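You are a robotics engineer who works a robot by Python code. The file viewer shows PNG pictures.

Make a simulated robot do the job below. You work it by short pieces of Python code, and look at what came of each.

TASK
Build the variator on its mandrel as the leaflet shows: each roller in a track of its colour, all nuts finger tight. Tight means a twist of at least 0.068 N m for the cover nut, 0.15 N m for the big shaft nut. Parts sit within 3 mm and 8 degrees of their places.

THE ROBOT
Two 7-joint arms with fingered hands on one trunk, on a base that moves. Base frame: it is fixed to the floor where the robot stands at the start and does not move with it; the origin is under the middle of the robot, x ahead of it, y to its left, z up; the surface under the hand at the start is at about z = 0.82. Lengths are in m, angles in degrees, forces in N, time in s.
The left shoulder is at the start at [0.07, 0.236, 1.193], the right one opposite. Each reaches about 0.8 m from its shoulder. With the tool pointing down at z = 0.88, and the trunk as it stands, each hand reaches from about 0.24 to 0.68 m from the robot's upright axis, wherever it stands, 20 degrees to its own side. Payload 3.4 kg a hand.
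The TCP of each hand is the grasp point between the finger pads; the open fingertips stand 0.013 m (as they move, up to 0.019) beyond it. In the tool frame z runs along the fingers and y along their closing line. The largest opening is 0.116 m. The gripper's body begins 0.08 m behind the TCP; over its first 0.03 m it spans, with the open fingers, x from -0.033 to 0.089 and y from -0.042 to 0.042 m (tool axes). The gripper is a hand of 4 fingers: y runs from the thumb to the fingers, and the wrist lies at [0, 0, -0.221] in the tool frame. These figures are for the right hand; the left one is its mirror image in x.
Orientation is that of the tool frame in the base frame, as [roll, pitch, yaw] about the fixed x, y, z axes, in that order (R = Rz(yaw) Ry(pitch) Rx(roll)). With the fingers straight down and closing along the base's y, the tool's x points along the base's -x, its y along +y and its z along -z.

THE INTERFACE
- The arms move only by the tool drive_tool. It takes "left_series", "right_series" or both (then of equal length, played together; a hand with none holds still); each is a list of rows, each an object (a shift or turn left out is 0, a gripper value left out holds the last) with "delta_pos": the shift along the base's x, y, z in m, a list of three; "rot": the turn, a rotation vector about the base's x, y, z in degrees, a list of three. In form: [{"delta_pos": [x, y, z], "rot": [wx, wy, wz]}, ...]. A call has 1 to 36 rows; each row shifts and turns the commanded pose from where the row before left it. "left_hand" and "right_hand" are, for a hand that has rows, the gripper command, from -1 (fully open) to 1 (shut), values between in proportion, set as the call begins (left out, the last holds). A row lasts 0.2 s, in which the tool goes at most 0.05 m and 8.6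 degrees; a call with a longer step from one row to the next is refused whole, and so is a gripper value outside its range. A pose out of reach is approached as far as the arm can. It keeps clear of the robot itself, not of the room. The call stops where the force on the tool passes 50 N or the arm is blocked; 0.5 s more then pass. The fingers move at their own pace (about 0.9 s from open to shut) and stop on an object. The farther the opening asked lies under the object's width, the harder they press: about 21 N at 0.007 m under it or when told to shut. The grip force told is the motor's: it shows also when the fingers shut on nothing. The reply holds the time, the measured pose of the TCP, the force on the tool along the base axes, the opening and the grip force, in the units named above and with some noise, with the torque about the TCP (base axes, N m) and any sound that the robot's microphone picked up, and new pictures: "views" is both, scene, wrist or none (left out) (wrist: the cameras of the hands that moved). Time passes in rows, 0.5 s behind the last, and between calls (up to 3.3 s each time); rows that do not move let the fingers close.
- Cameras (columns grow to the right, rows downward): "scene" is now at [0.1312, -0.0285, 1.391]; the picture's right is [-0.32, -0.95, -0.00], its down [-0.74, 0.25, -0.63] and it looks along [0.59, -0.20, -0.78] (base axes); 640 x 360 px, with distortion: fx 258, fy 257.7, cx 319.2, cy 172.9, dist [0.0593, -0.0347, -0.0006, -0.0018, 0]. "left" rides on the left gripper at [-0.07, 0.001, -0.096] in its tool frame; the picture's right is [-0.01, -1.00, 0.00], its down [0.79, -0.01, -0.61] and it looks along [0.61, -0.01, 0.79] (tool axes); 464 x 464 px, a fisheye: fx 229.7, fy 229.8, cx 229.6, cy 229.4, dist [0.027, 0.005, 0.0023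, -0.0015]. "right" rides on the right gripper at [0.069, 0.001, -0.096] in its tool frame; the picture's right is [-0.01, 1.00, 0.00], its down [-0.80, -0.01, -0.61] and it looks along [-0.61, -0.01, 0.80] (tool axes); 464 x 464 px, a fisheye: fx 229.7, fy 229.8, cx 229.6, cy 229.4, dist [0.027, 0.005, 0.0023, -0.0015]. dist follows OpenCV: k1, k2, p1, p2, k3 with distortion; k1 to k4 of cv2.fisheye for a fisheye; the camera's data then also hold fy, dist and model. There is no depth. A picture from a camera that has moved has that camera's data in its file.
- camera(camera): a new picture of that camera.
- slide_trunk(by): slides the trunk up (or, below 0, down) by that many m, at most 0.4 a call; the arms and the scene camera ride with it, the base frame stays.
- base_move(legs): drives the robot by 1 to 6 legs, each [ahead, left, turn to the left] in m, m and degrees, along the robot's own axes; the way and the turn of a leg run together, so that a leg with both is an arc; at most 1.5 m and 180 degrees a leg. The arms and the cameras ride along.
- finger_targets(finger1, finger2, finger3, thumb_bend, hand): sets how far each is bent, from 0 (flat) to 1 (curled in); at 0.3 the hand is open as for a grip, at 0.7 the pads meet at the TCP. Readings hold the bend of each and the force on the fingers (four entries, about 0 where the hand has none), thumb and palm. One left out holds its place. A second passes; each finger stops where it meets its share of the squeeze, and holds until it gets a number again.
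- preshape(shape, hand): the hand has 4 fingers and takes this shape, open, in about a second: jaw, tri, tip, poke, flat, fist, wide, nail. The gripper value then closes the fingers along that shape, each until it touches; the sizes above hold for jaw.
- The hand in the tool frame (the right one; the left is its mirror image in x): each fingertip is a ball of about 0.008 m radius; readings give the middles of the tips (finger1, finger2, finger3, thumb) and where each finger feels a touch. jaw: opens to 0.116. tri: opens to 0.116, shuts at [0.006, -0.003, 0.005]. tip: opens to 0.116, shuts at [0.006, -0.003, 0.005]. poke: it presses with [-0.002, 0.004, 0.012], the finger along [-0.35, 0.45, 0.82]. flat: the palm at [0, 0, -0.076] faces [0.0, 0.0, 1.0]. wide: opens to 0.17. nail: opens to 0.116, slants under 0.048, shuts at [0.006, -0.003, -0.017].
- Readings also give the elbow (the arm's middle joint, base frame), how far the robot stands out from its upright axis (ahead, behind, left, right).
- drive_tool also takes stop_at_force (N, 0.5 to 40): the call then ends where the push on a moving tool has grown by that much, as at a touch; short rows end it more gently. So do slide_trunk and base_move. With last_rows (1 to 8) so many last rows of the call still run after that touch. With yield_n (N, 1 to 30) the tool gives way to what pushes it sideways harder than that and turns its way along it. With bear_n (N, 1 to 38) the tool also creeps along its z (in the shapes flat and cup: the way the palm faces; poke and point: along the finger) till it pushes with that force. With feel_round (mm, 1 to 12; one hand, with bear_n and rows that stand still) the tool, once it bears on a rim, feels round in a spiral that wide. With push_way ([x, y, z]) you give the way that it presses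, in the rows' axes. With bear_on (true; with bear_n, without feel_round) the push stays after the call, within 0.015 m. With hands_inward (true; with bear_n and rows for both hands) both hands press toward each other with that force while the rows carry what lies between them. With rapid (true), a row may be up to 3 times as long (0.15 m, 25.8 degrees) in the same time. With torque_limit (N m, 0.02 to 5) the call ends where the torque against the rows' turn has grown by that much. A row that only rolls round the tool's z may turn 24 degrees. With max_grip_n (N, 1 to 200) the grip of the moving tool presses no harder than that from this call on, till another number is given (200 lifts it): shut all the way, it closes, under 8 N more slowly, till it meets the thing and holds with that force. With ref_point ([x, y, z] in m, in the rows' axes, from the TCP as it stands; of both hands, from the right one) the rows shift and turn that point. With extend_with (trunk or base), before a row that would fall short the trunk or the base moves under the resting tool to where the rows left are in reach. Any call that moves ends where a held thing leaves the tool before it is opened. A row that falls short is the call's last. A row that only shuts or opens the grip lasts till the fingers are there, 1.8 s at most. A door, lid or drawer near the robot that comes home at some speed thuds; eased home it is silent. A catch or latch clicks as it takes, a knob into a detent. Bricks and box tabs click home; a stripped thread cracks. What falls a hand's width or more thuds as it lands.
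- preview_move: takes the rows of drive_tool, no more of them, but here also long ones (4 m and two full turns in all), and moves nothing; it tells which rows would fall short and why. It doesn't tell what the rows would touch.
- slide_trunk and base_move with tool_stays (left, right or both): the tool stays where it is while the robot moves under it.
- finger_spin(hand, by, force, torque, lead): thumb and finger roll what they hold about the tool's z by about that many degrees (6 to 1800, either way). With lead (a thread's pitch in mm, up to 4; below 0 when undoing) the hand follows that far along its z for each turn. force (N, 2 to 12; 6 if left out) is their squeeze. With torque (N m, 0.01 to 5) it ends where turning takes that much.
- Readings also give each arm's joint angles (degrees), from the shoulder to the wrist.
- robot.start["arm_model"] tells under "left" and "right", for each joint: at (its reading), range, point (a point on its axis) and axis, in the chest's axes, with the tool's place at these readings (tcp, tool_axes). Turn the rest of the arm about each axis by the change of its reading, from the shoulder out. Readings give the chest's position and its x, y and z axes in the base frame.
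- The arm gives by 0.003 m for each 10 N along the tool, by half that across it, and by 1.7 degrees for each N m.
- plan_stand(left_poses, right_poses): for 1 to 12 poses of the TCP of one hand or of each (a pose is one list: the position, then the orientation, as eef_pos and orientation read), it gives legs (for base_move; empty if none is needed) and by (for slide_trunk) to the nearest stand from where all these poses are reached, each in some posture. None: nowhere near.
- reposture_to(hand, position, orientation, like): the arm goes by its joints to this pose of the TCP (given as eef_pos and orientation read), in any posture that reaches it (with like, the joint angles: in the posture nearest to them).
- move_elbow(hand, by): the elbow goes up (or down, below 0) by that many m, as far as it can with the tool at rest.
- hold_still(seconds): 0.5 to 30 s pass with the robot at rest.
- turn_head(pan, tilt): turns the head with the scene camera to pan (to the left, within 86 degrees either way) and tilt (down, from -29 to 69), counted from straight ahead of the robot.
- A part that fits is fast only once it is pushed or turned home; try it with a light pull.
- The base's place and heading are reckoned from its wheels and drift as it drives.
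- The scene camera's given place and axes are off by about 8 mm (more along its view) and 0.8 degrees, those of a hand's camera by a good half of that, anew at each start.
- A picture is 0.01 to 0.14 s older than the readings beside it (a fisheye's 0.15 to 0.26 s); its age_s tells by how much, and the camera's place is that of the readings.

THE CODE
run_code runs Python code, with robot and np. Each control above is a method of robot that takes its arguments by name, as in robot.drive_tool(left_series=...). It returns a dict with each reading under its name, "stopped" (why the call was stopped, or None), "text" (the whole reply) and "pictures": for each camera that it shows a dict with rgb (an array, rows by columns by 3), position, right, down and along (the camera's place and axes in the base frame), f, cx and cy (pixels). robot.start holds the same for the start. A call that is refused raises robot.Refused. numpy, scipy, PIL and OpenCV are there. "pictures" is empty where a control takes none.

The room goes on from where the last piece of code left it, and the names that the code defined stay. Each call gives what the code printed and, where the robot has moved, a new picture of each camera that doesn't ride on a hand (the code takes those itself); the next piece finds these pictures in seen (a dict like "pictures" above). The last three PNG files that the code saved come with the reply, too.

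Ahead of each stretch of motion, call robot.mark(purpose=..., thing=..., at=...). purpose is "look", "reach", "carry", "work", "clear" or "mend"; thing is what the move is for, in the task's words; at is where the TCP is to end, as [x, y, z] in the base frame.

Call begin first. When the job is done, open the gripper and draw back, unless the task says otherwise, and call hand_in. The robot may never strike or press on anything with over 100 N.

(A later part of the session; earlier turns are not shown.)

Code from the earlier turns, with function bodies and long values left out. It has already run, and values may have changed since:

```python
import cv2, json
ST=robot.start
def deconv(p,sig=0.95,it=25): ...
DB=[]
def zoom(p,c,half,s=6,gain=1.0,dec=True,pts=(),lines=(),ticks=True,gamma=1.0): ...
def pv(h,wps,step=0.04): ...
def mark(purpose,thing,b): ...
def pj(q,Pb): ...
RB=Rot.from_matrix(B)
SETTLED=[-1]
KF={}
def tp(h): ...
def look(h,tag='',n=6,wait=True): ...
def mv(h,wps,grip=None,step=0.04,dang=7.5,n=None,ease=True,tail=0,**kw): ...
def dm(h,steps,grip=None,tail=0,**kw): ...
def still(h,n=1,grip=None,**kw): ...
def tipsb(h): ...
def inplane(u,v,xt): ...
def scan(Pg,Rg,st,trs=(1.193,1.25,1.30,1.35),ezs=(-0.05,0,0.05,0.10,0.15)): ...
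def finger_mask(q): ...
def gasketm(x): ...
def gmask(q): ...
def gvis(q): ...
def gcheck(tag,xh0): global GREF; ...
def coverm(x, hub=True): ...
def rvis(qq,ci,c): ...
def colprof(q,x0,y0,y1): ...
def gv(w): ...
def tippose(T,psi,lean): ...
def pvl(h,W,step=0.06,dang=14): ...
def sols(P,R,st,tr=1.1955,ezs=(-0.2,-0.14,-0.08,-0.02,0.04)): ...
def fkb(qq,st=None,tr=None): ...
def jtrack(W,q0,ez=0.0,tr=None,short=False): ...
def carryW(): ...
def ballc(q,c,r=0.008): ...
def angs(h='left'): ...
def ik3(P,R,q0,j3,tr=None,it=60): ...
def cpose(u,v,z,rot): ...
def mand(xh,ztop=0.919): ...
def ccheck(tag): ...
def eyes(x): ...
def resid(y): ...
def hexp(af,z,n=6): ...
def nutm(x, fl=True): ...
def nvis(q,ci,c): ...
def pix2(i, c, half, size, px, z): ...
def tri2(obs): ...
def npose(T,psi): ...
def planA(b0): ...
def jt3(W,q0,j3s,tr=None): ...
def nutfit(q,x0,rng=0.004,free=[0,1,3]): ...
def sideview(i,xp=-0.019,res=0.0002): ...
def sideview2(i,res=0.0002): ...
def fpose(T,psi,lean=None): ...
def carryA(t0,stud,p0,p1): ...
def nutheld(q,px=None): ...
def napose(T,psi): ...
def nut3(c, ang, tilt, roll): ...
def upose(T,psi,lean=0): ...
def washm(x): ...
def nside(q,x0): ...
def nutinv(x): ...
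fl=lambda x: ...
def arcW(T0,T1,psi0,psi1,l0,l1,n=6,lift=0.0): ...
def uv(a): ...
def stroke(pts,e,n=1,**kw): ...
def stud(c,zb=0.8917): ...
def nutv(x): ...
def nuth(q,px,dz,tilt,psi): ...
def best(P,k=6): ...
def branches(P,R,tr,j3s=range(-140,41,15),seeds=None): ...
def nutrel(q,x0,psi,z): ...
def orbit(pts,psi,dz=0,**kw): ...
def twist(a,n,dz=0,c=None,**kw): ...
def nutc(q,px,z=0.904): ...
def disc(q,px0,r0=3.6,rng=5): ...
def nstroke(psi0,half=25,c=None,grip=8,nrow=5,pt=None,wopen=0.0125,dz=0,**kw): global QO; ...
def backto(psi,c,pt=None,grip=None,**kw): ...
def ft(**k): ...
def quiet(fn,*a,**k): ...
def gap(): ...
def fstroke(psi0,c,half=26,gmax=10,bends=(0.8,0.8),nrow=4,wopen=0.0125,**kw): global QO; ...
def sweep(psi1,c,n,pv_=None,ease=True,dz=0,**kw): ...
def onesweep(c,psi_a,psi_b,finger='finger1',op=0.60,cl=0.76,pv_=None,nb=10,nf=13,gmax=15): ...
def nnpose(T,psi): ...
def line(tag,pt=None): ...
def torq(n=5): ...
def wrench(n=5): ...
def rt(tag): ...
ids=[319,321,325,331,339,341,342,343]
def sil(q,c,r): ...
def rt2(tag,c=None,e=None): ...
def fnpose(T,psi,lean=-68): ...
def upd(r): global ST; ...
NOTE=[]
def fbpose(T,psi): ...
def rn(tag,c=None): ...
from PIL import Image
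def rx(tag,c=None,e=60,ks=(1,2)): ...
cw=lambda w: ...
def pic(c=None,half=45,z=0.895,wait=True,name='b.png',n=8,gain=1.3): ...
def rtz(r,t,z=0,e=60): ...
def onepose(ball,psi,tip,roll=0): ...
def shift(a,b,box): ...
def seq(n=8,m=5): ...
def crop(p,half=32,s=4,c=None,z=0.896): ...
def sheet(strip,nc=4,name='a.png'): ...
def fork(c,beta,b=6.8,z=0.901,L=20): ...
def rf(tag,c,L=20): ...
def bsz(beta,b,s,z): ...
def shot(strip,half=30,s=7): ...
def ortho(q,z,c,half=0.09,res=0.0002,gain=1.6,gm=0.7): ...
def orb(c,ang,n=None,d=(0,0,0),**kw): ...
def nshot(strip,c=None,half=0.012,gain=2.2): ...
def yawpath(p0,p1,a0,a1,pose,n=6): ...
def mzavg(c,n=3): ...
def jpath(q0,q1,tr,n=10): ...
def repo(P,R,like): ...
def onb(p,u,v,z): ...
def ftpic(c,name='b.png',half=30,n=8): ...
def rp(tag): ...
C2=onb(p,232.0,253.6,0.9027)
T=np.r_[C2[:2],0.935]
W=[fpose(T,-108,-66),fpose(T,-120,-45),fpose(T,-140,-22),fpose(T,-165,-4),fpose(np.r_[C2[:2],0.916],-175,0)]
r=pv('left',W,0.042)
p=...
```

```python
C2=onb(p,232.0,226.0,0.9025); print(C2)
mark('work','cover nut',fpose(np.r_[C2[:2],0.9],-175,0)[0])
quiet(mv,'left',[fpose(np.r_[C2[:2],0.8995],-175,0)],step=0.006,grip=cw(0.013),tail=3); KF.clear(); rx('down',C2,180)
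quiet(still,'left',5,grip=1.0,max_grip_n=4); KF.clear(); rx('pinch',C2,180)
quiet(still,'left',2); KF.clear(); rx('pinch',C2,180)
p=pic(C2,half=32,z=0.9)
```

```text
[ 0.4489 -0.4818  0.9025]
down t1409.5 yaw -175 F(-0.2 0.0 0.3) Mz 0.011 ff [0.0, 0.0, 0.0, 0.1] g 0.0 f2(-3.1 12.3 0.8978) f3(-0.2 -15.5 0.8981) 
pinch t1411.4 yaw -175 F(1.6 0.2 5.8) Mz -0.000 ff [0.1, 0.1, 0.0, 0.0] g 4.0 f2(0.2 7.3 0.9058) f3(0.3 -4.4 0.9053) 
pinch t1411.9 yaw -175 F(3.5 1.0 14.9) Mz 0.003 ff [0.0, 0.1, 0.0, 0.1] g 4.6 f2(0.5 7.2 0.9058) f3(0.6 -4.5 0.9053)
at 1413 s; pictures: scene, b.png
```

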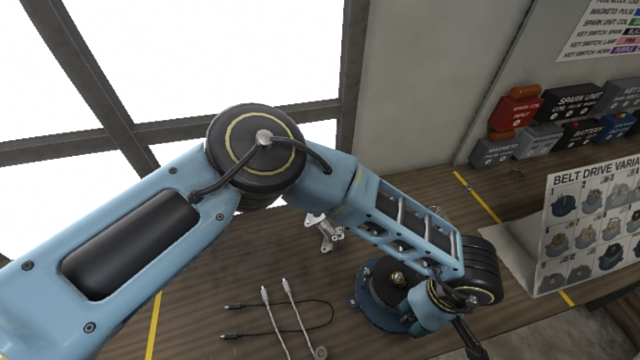

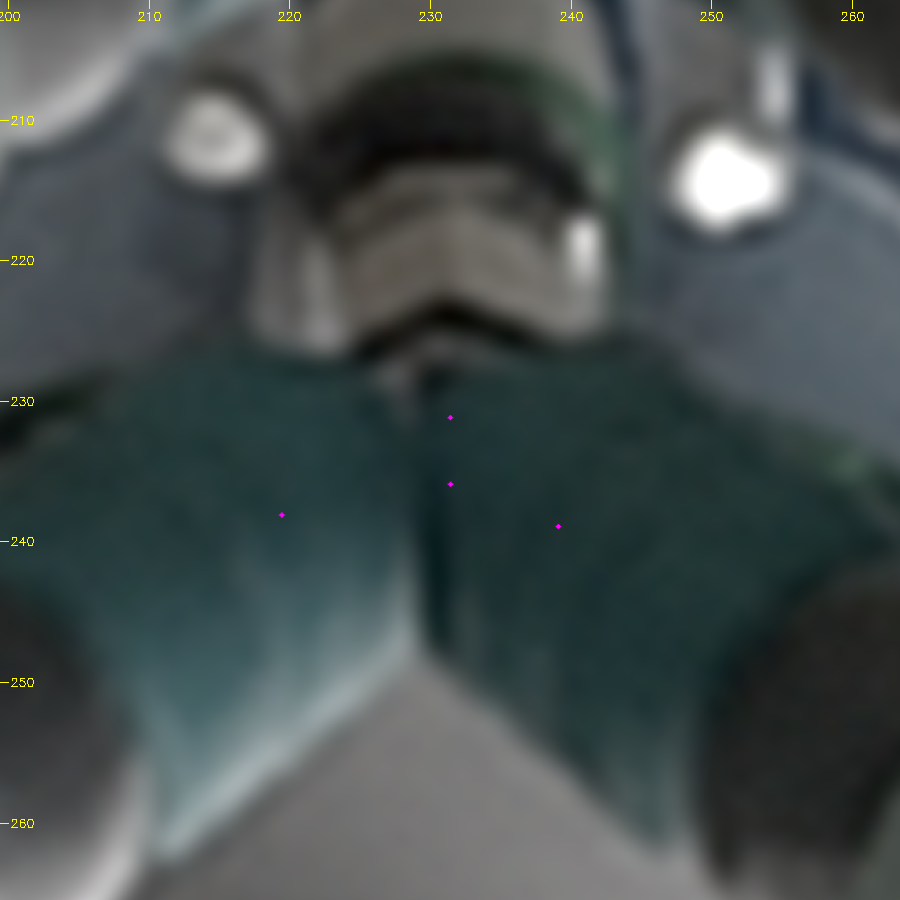

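```python
quiet(dm,'left',[(rtz(0,0,13,180),0,1)],grip=cw(0.026),tail=3,max_grip_n=21); KF.clear(); rx('up',C2,180)
T3=np.array(ST['left_fingertips'][2]); print(T3)
ball=np.r_[C2[:2],0.9125]+rtz(-9.5,0,0,180)
quiet(mv,'left',[onepose(ball,-175,T3)],step=0.012,tail=3); KF.clear(); rx('over',C2,180,ks=(2,))
def cshot(strip,c,z=0.9,half=24,s=6,gain=1.2):
    SETTLED[0]=ST['t']; p=look('left',n=4); im=zoom(p,pj(p,np.r_[c[:2],z])[0],half,s,gain=gain,gamma=0.8,ticks=False).copy(); cv2.putText(im,'%.1f'%ST['t'],(2,12),0,0.45,(255,255,0),1); strip.append(im); return p
strip=[]; cshot(strip,C2)
for k in range(7):
    quiet(dm,'left',[([0,0,-0.0013],0,1)],tail=2); KF.clear(); F=rx('d%d'%k,C2,180,ks=(2,)); cshot(strip,C2)
    if np.linalg.norm(F)>4: break
sheet(strip,4)
```

```text
up t1417.2 yaw -175 F(-0.1 -0.1 0.7) Mz 0.009 ff [0.0, 0.0, 0.1, 0.1] g 0.1 f2(-3.8 20.0 0.9116) f3(-0.3 -21.5 0.9111) 
[ 0.0187 -0.0212  0.0051]
over t1418.4 yaw -175 F(-0.0 0.1 -0.1) Mz 0.022 ff [0.1, 0.0, 0.0, 0.0] g 0.0 f3(-8.9 -1.1 0.9119) 
d0 t1419.4 yaw -175 F(-0.2 -0.5 2.3) Mz 0.010 ff [0.0, 0.0, 2.9, 0.1] g 0.1 f3(-9.1 -1.0 0.9116)@[-4.7 -0.6 8.3] 
d1 t1420.1 yaw -175 F(0.5 0.0 3.7) Mz -0.011 ff [0.0, 0.0, 3.6, 0.0] g 0.1 f3(-9.2 0.2 0.9098)@[-4.8 -2.1 8.7] 
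d2 t1421.0 yaw -175 F(1.2 -0.4 4.7) Mz -0.020 ff [0.0, 0.0, 4.9, 0.0] g 0.1 f3(-8.8 -0.1 0.9104)@[-5.8 -2.2 8.7]
at 1421 s; pictures: scene, a.png
```

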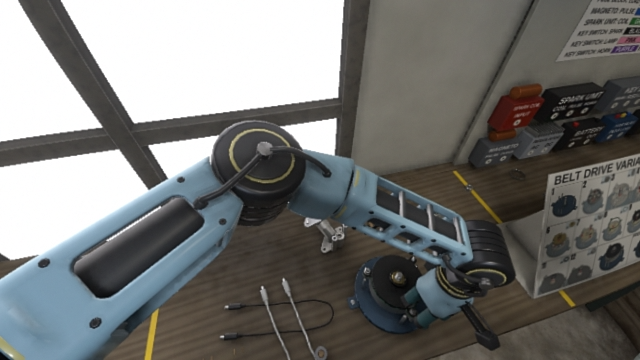

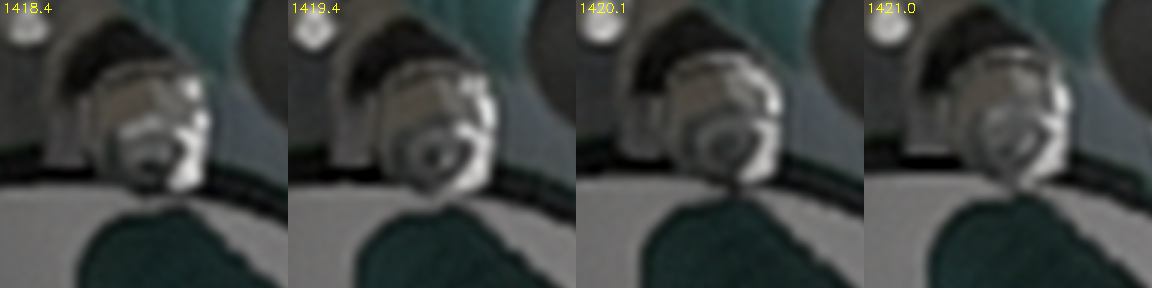

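```python
quiet(dm,'left',[(rtz(0,0,5,180),0,1),(rtz(7,-15,0,180),0,1),(rtz(2.5,0,-11.5,180),0,2)],tail=2); KF.clear(); rx('side',C2,180,ks=(2,))
strip=[]
for k in range(6):
    quiet(dm,'left',[(rtz(0,1.2,0,180),0,1)],tail=2); KF.clear(); F=rx('t%d'%k,C2,180,ks=(2,)); cshot(strip,C2)
    if np.linalg.norm(F)>4: break
sheet(strip,3)
```

```text
side t1422.3 yaw -175 F(0.1 0.2 -0.5) Mz 0.023 ff [0.0, 0.1, 0.0, 0.1] g 0.1 f3(0.1 -13.6 0.9023) 
t0 t1423.0 yaw -175 F(-0.2 -0.2 0.1) Mz -0.031 ff [0.0, 0.1, 0.0, 0.1] g 0.1 f3(0.3 -14.5 0.9017) 
t1 t1423.7 yaw -175 F(-0.3 0.3 0.0) Mz 0.008 ff [0.0, 0.0, 0.6, 0.0] g 0.1 f3(-1.1 -12.3 0.9022)@[-0.3 7.9 -0.3] 
t2 t1424.4 yaw -175 F(0.0 -0.4 0.2) Mz -0.006 ff [0.1, 0.1, 0.5, 0.0] g 0.1 f3(-0.5 -11.4 0.9031)@[0.0 6.5 0.8] 
t3 t1425.3 yaw -175 F(-0.4 -1.3 0.7) Mz 0.021 ff [0.0, 0.0, 1.4, 0.0] g 0.0 f3(0.6 -12.0 0.9028)@[-0.5 7.0 0.1] 
t4 t1426.5 yaw -175 F(0.1 -2.9 0.9) Mz -0.000 ff [0.0, 0.0, 3.4, 0.0] g 0.1 f3(-0.1 -10.7 0.9019)@[-1.5 4.9 -0.3] 
t5 t1427.4 yaw -175 F(0.4 -4.5 1.1) Mz -0.002 ff [0.1, 0.1, 4.8, 0.0] g 0.1 f3(1.3 -11.6 0.9020)@[0.5 6.0 -0.4]
at 1427 s; pictures: scene, a.png
```

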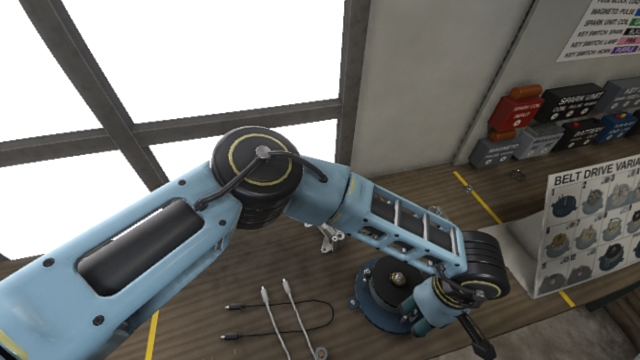

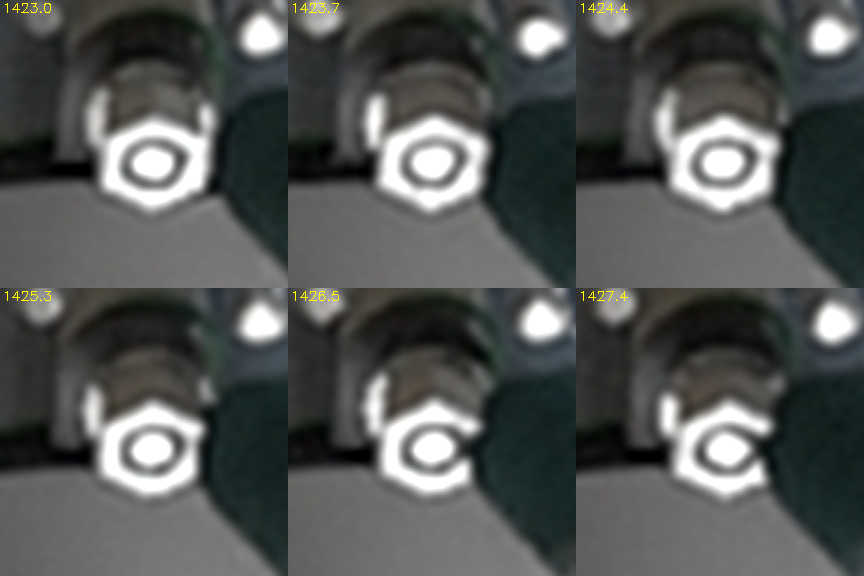

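```python
def ballgo(pts,k=2,tail=0,**kw):
    """lead fingertip k (at its unloaded place TK) through bench points, one row each"""
    b,R=tp('left'); cur=BALL[0]; steps=[]
    for q in pts: steps.append((np.asarray(q)-cur,0,1)); cur=np.asarray(q)
    BALL[0]=cur; r=quiet(dm,'left',steps,tail=tail,**kw); KF.clear(); return r
def arcpt(c,e,a,Dr,Dt,z): return np.r_[c[:2],z]+rtz(Dr*np.cos(np.radians(a)),Dt*np.sin(np.radians(a)),0,e)
b,R=tp('left'); BALL=[b+(RB*R).apply(T3)]; print((BALL[0]-np.r_[C2[:2],0])@np.array([uv(180),uv(270),[0,0,1]]).T*1e3)
ballgo([arcpt(C2,180,a,18,17,0.9015) for a in (-80,-40,0,40,75,98)],tail=1); rx('back',C2,180,ks=(2,))
strip=[]; cshot(strip,C2)
ballgo([arcpt(C2,180,95,11,10.5,0.9012)],tail=2); rx('in',C2,180,ks=(2,)); cshot(strip,C2)
for a in (80,65,50,35,20,5):
    ballgo([arcpt(C2,180,a,11,10,0.9012)],tail=2); rx('a%d'%a,C2,180,ks=(2,)); cshot(strip,C2)
sheet(strip,4)
```

```text
[  0.6513  -9.685  901.996 ]
back t1429.1 yaw -175 F(0.3 0.1 -0.3) Mz -0.031 ff [0.0, 0.1, 0.0, 0.0] g 0.1 f3(-4.0 20.0 0.9012) 
in t1429.9 yaw -175 F(0.1 0.2 0.3) Mz -0.041 ff [0.0, 0.0, 0.8, 0.0] g 0.0 f3(-2.5 13.4 0.9016)@[-2.5 -10.2 -1.9] 
a80 t1430.6 yaw -175 F(-1.0 0.8 0.3) Mz 0.028 ff [0.0, 0.1, 1.4, 0.0] g 0.1 f3(1.1 12.9 0.9021)@[0.3 -8.3 0.4] 
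a65 t1431.4 yaw -175 F(0.4 1.4 0.7) Mz 0.006 ff [0.0, 0.0, 1.3, 0.1] g 0.0 f3(4.9 12.0 0.9023)@[3.8 -7.8 -2.1] 
a50 t1432.3 yaw -175 F(0.6 0.9 0.3) Mz 0.010 ff [0.0, 0.0, 1.8, 0.1] g 0.1 f3(7.2 9.6 0.9013)@[4.2 -6.9 -1.1] 
a35 t1433.0 yaw -175 F(0.5 1.2 0.4) Mz -0.043 ff [0.1, 0.0, 1.1, 0.0] g 0.1 f3(9.3 8.0 0.9006)@[5.4 -6.0 -2.0] 
a20 t1433.7 yaw -175 F(0.7 1.2 0.2) Mz -0.020 ff [0.0, 0.0, 1.6, 0.0] g 0.1 f3(9.4 6.8 0.9024)@[4.6 -6.5 0.6] 
a5 t1434.9 yaw -175 F(1.7 3.0 1.4) Mz 0.048 ff [0.0, 0.0, 4.2, 0.1] g 0.1 f3(11.1 5.8 0.9011)@[6.4 -4.7 -0.6]
at 1435 s; pictures: scene, a.png
```

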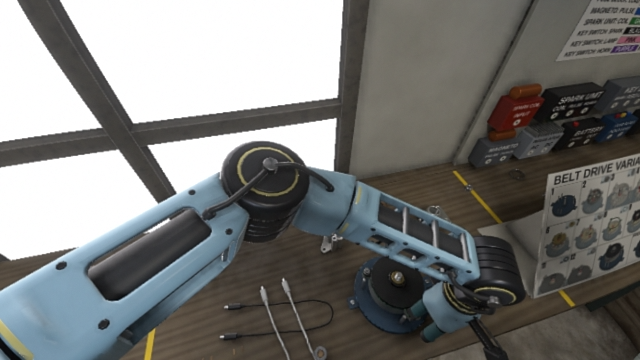

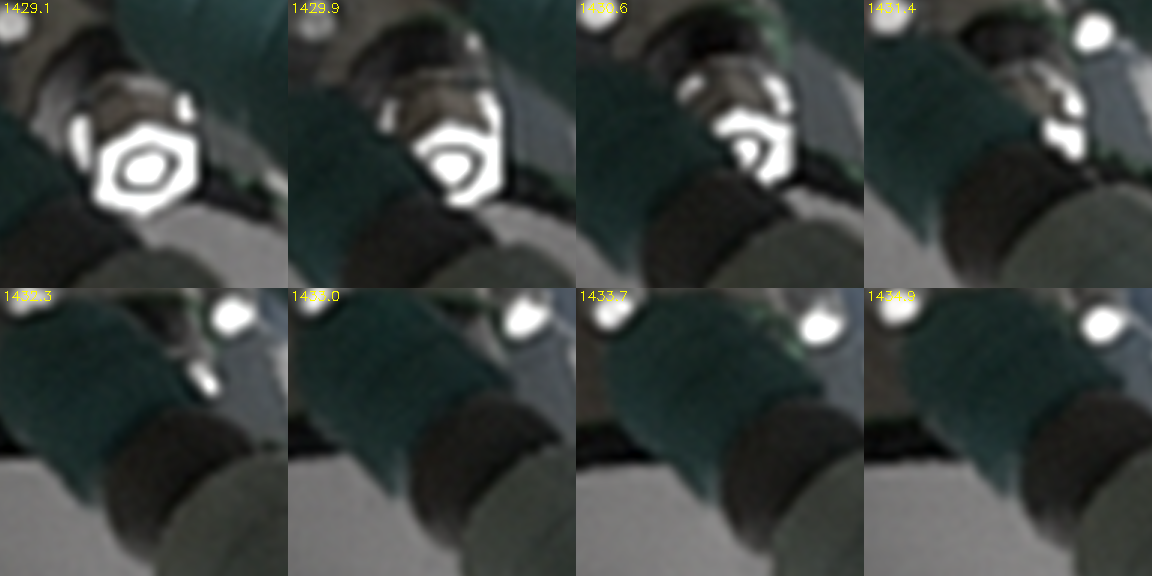

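```python
import inspect
pts=[arcpt(C2,180,a,11,10,0.9012) for a in (-10,-25,-40,-55)]
ballgo(pts,tail=2); rx('a-55',C2,180,(2,))
pts=[arcpt(C2,180,a,11,10,0.9012) for a in (-70,-85,-95)]
ballgo(pts,tail=2); rx('a-95',C2,180,(2,))
```

```text
a-55 t1436.8 yaw -175 F(1.7 -1.3 -0.5) Mz 0.015 ff [0.0, 0.1, 3.3, 0.1] g 0.0 f3(6.4 -9.5 0.9006)@[4.3 4.3 -1.0] 
a-95 t1438.4 yaw -175 F(1.4 -3.7 -0.4) Mz 0.003 ff [0.0, 0.0, 4.1, 0.1] g 0.1 f3(-2.8 -10.9 0.9006)@[-1.8 5.8 0.3] 
at 1438 s; pictures: scene
```

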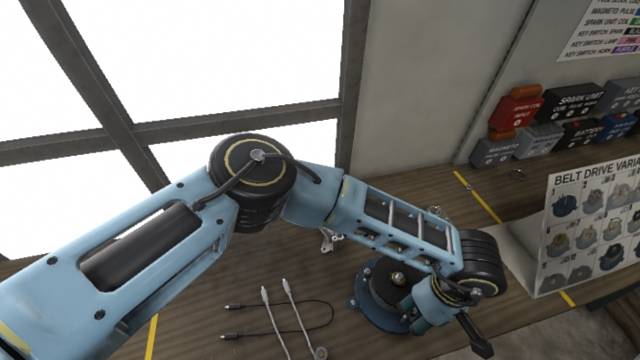

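```python
pts=[arcpt(C2,180,a,Dr,Dt,0.9012) for a,Dr,Dt in ((-85,17,16),(-45,18,18),(0,18,18),(45,18,18),(85,17,17))]
ballgo(pts,tail=1); rx('back',C2,180,(2,))
p=pic(C2,40,0.90,wait=False)
```

```text
back t1440.1 yaw -175 F(0.6 0.1 0.1) Mz -0.014 ff [0.1, 0.0, 0.1, 0.1] g 0.1 f3(1.7 19.0 0.9007)
at 1440 s; pictures: scene, b.png
```

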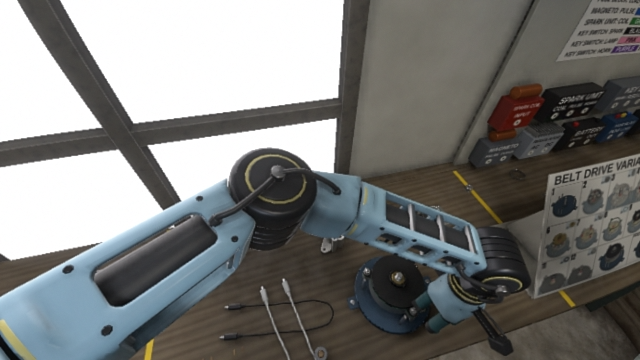

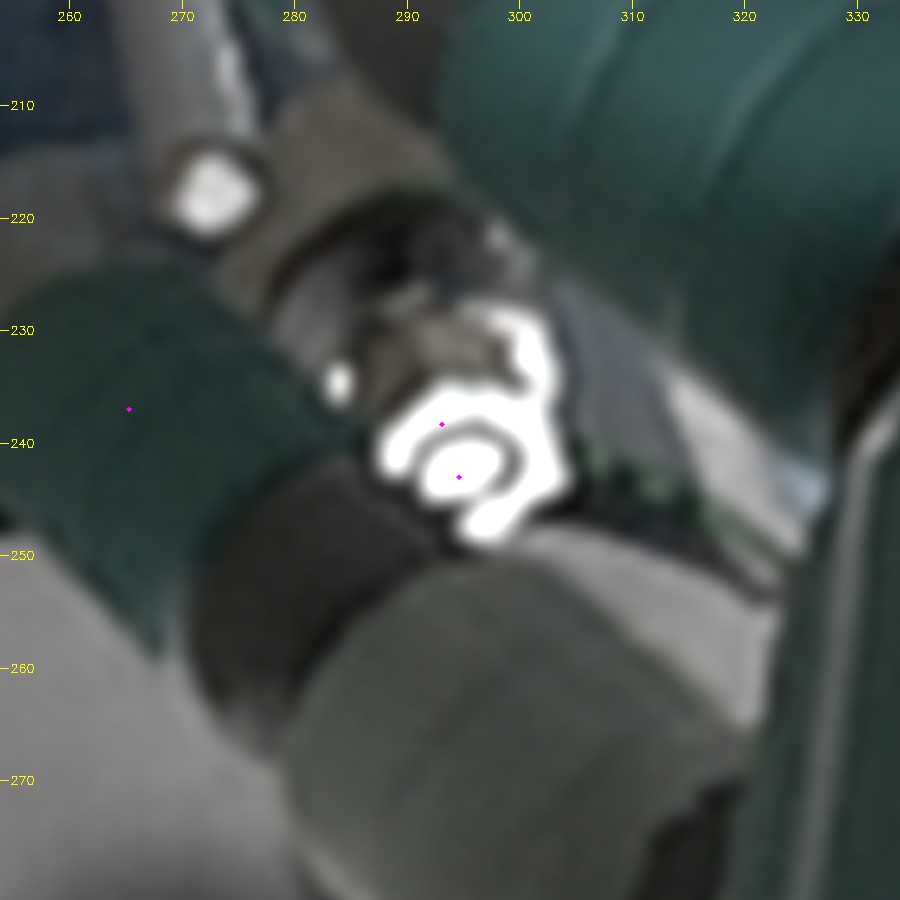

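```python
def stroke(c,e,z,a0=90,a1=-95,Dr=11,Dt=10,da=15,back=True,Db=17.5):
    A=list(np.arange(a0,a1-1,-da)); 
    if A[-1]>a1+3: A.append(a1)
    pts=[arcpt(c,e,a0,Dr+2.5,Dt+2.5,z)]+[arcpt(c,e,a,Dr,Dt,z) for a in A]
    r=ballgo(pts,tail=1); rx('end',c,e,(2,))
    if back:
        ballgo([arcpt(c,e,a,Dr_,Dt_,z) for a,Dr_,Dt_ in ((-85,17,16),(-45,Db,Db),(0,Db,Db),(45,Db,Db),(85,17,17))],tail=0)
S=[]
stroke(C2,180,0.9006); cshot(S,C2,0.9,20,10)
stroke(C2,180,0.9000); cshot(S,C2,0.9,20,10)
sheet(S,2)
```

```text
end t1444.0 yaw -175 F(1.3 -2.8 -1.4) Mz 0.026 ff [0.0, 0.1, 3.5, 0.0] g 0.1 f3(-0.3 -11.4 0.9008)@[-0.9 6.5 -0.2] 
end t1449.0 yaw -175 F(0.2 -2.0 2.2) Mz -0.002 ff [0.0, 0.0, 0.0, 0.0] g 0.0 f3(-2.0 -10.2 0.9009)
at 1451 s; pictures: scene, a.png
```

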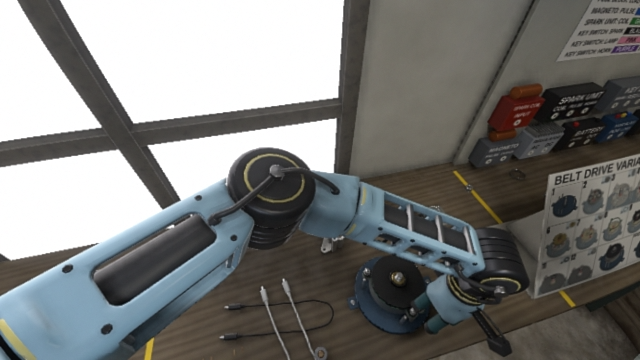

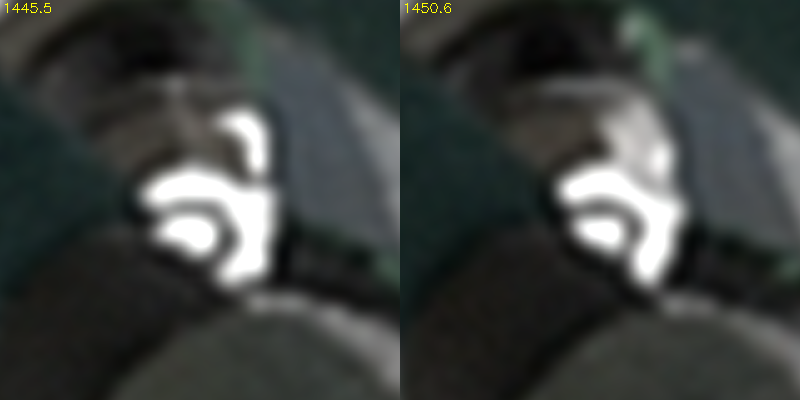

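```python
p=look('left',n=8,wait=False); q=deconv(p,0.85,10)
tb=tipsb('left')
c=pj(p,np.r_[C2[:2],0.90])[0]
Image.fromarray(zoom(q,c,22,20,gain=1.0,gamma=0.8,pts=[pj(p,np.r_[C2[:2],z])[0] for z in (0.9023,0.8977,0.8897)])).save('a.png')
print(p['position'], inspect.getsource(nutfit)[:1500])
print([ (i['id'] if isinstance(i,dict) else i) for i in list(DB)[-3:]] if not isinstance(DB,dict) else list(DB.keys())[-5:])
```

```text
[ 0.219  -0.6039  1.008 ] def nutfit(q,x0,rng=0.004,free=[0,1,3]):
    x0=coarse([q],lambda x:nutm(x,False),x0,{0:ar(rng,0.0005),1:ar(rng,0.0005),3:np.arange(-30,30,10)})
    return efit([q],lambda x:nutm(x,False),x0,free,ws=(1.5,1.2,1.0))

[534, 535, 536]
at 1451 s; pictures: a.png
```

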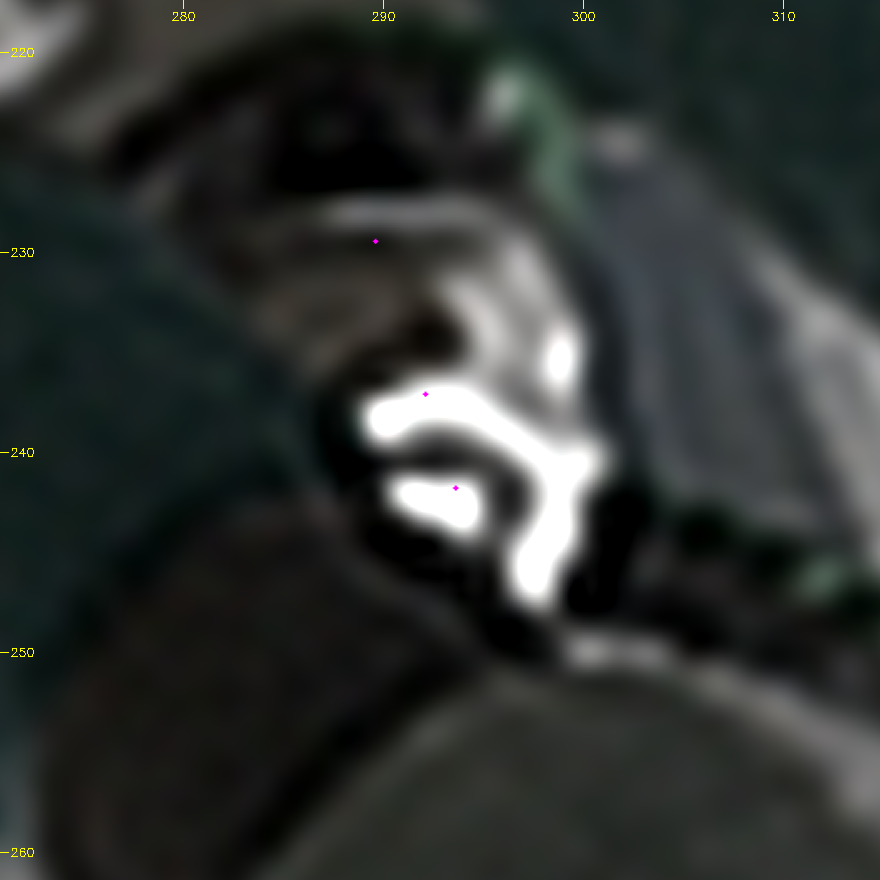

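```python
ids=list(DB.keys())[-22:]
for i in ids:
    p=DB[i]; print(i,p.get('cam'),p.get('t'),np.round(pj(p,np.r_[C2[:2],0.9])[0],1))
```

```text
Traceback (most recent call last):
  File "code620", line 1, in <module>
    ids=list(DB.keys())[-22:]
             ^^^^^^^
AttributeError: 'list' object has no attribute 'keys'
at 1451 s; pictures: none, as the robot has not moved
```

```python
S=[]
for p in DB[-24:]:
    c=pj(p,np.r_[C2[:2],0.9])[0]
    print(p['id'],p.get('t'),np.round(c,1),p['rgb'].shape)
    if p['rgb'].shape[0]==464 and 20<c[0]<440 and 20<c[1]<440:
        q=deconv(p,0.85,8); im=zoom(q,c,18,6,gain=1.0,gamma=0.8,ticks=False).copy(); cv2.putText(im,'%d'%p['id'],(2,12),0,0.45,(255,255,0),1); S.append(im)
sheet(S,5)
```

```text
513 None [217.2 227.1] (464, 464, 3)
514 None [215.5 237.5] (464, 464, 3)
515 None [251.4 216.6] (464, 464, 3)
516 None [251.6 216.8] (464, 464, 3)
517 None [252.1 218.1] (464, 464, 3)
518 None [252.2 219. ] (464, 464, 3)
519 None [226.2 237.6] (464, 464, 3)
520 None [230.2 235.5] (464, 464, 3)
521 None [230.3 235.7] (464, 464, 3)
522 None [231.6 237.7] (464, 464, 3)
523 None [234.  237.9] (464, 464, 3)
524 None [234.5 237.9] (464, 464, 3)
525 None [284.6 236.8] (464, 464, 3)
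526 None [273.1 237.4] (464, 464, 3)
527 None [270.9 242.3] (464, 464, 3)
528 None [269.8 246.8] (464, 464, 3)
529 None [266.9 250.7] (464, 464, 3)
530 None [262.3 252.7] (464, 464, 3)
531 None [258.2 252.2] (464, 464, 3)
532 None [254.6 253.5] (464, 464, 3)
533 None [281.2 244.6] (464, 464, 3)
534 None [279.6 243.7] (464, 464, 3)
535 None [280.1 243.4] (464, 464, 3)
536 None [280.1 243.4] (464, 464, 3)
at 1451 s; pictures: a.png
```

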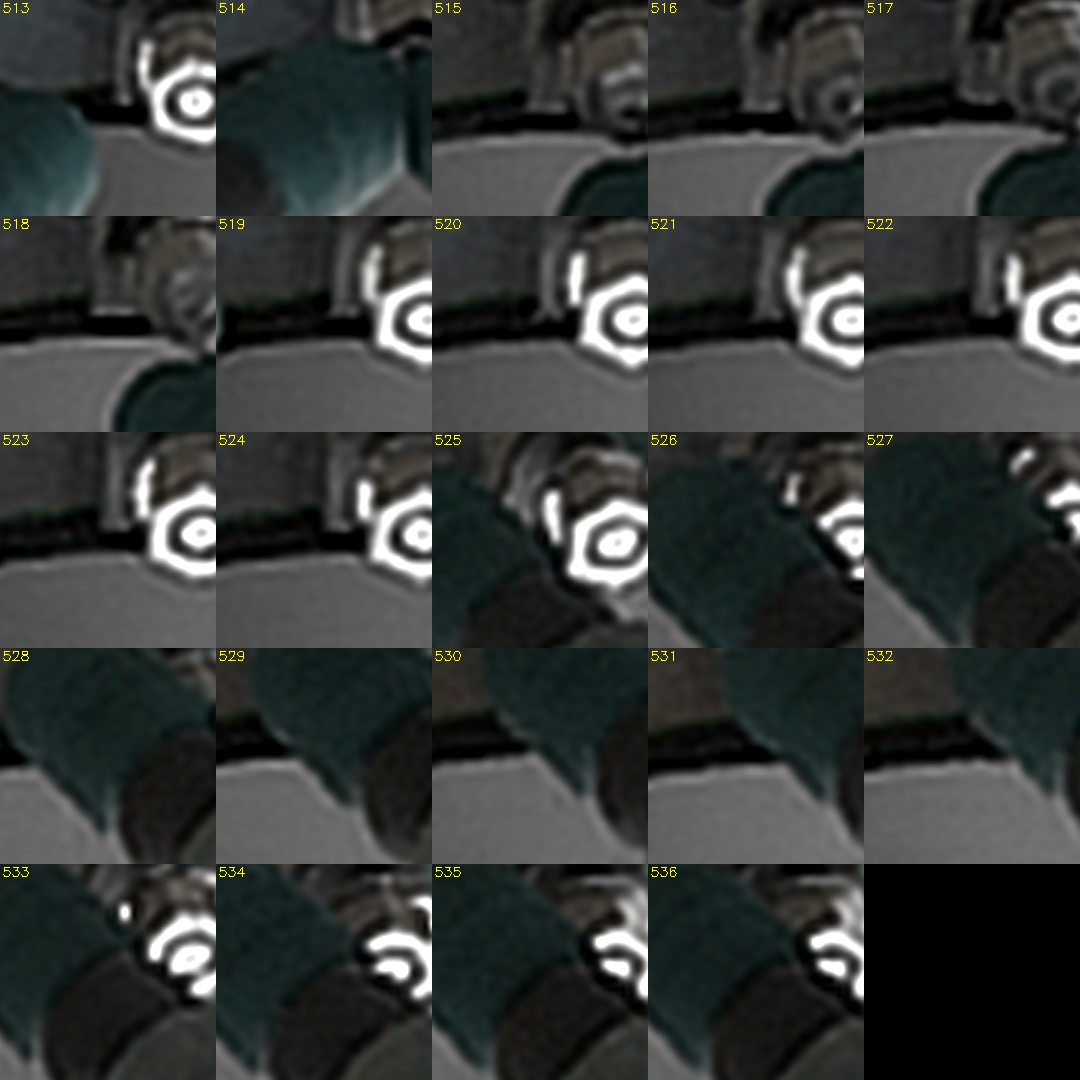

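```python
S=[]; z=0.9003; c=C2; e=180
ballgo([arcpt(c,e,90,13,12.5,z)]+[arcpt(c,e,a,11,10,z) for a in (90,75,60,45)],tail=0); rx('45',c,e,(2,))
ballgo([arcpt(c,e,a,11,10,z) for a in (30,15,0,-15)],tail=0); rx('-15',c,e,(2,))
ballgo([arcpt(c,e,a,11,10,z) for a in (-30,-45,-60)],tail=0); rx('-60',c,e,(2,)); cshot(S,C2,0.9,20,10)
ballgo([arcpt(c,e,a,11,10,z) for a in (-75,-90)],tail=0); rx('-90',c,e,(2,)); cshot(S,C2,0.9,20,10)
ballgo([arcpt(c,e,-85,17,17,z)],tail=1); rx('off',c,e,(2,)); cshot(S,C2,0.9,20,10)
sheet(S,3)
p=look('left',n=8,wait=False); q=deconv(p,0.85,10)
Image.fromarray(zoom(q,pj(p,np.r_[C2[:2],0.90])[0],22,20,gain=1.0,gamma=0.8,pts=[pj(p,np.r_[C2[:2],z])[0] for z in (0.9023,0.8977,0.8897)])).save('b.png')
```

```text
45 t1452.2 yaw -175 F(-0.0 3.3 2.0) Mz 0.019 ff [0.1, 0.0, 3.6, 0.0] g 0.0 f3(6.3 11.2 0.9009)@[2.8 -8.1 -1.3] 
-15 t1453.8 yaw -175 F(0.5 -0.6 -1.5) Mz 0.024 ff [0.0, 0.0, 0.7, 0.0] g 0.1 f3(10.7 -8.4 0.8988)@[5.5 4.2 -1.2] 
-60 t1455.1 yaw -175 F(4.8 -0.7 2.1) Mz -0.082 ff [0.0, 0.0, 0.0, 0.0] g 0.1 f3(7.8 -4.7 0.9027) 
-90 t1456.4 yaw -175 F(-0.3 -1.1 1.2) Mz -0.042 ff [0.0, 0.0, 0.1, 0.0] g 0.0 f3(-2.2 -12.3 0.8998) 
off t1457.5 yaw -175 F(1.0 -0.6 -0.4) Mz -0.037 ff [0.0, 0.0, 0.0, 0.1] g 0.1 f3(-0.3 -15.2 0.9004)
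at 1458 s; pictures: scene, a.png, b.png
```

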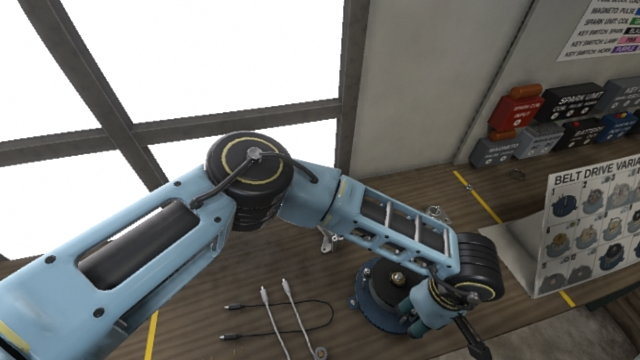

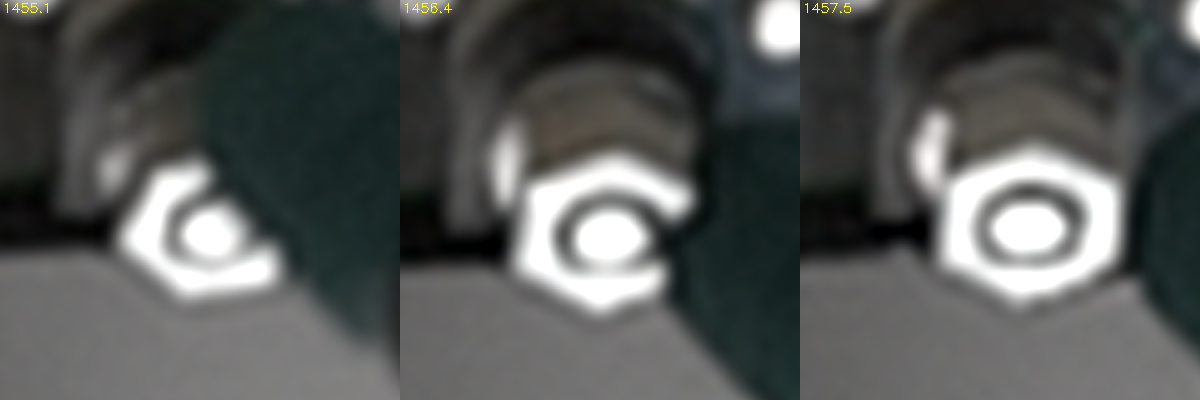

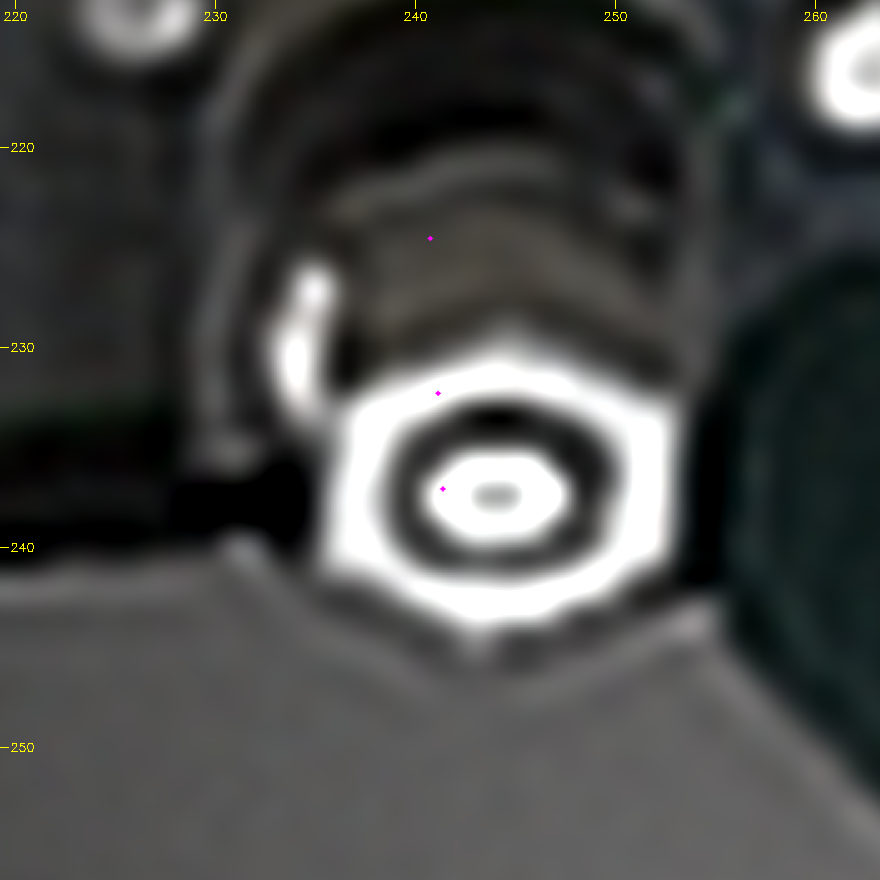

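```python
S=[]; z=0.8984; c=np.r_[C2[:2],0]+rtz(0,0.3,0,180); e=180; Dr,Dt=12.3,11.8
ballgo([arcpt(c,e,a,Dr_,Dt_,zz) for a,Dr_,Dt_,zz in ((-45,18,18,0.8995),(0,18,18,0.899),(45,18,18,z),(85,17,17,z))]+[arcpt(c,e,90,14,14,z)]+[arcpt(c,e,a,Dr,Dt,z) for a in (90,75,60,45)],tail=0); rx('45',c,e,(2,))
ballgo([arcpt(c,e,a,Dr,Dt,z) for a in (30,15,0,-15)],tail=0); rx('-15',c,e,(2,))
ballgo([arcpt(c,e,a,Dr,Dt,z) for a in (-30,-45,-60)],tail=0); rx('-60',c,e,(2,)); cshot(S,C2,0.9,20,10)
for a in (-70,-80,-90):
    ballgo([arcpt(c,e,a,Dr,Dt,z)],tail=0); rx(str(a),c,e,(2,)); cshot(S,C2,0.9,20,10)
sheet(S,4)
```

```text
45 t1460.0 yaw -175 F(0.9 0.9 1.2) Mz -0.029 ff [0.0, 0.0, 1.8, 0.0] g 0.1 f3(7.4 12.5 0.8975)@[4.8 -8.8 -4.0] 
-15 t1461.2 yaw -175 F(0.8 -0.7 0.8) Mz -0.028 ff [0.0, 0.1, 0.7, 0.1] g 0.0 f3(11.7 -1.1 0.8987)@[4.5 -0.8 7.1] 
-60 t1462.3 yaw -175 F(2.3 -0.5 3.0) Mz 0.028 ff [0.0, 0.0, 0.0, 0.0] g 0.2 f3(4.3 -10.2 0.8982) 
-70 t1462.9 yaw -175 F(-0.4 0.4 0.5) Mz 0.004 ff [0.0, 0.0, 0.1, 0.0] g 0.1 f3(2.3 -9.8 0.8986) 
-80 t1463.6 yaw -175 F(-0.0 -0.7 0.2) Mz -0.003 ff [0.0, 0.0, 0.1, 0.0] g 0.1 f3(1.3 -11.4 0.8993) 
-90 t1464.2 yaw -175 F(0.3 -0.2 1.0) Mz -0.027 ff [0.0, 0.1, 0.0, 0.0] g 0.0 f3(-1.1 -11.3 0.8979)
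at 1464 s; pictures: scene, a.png
```

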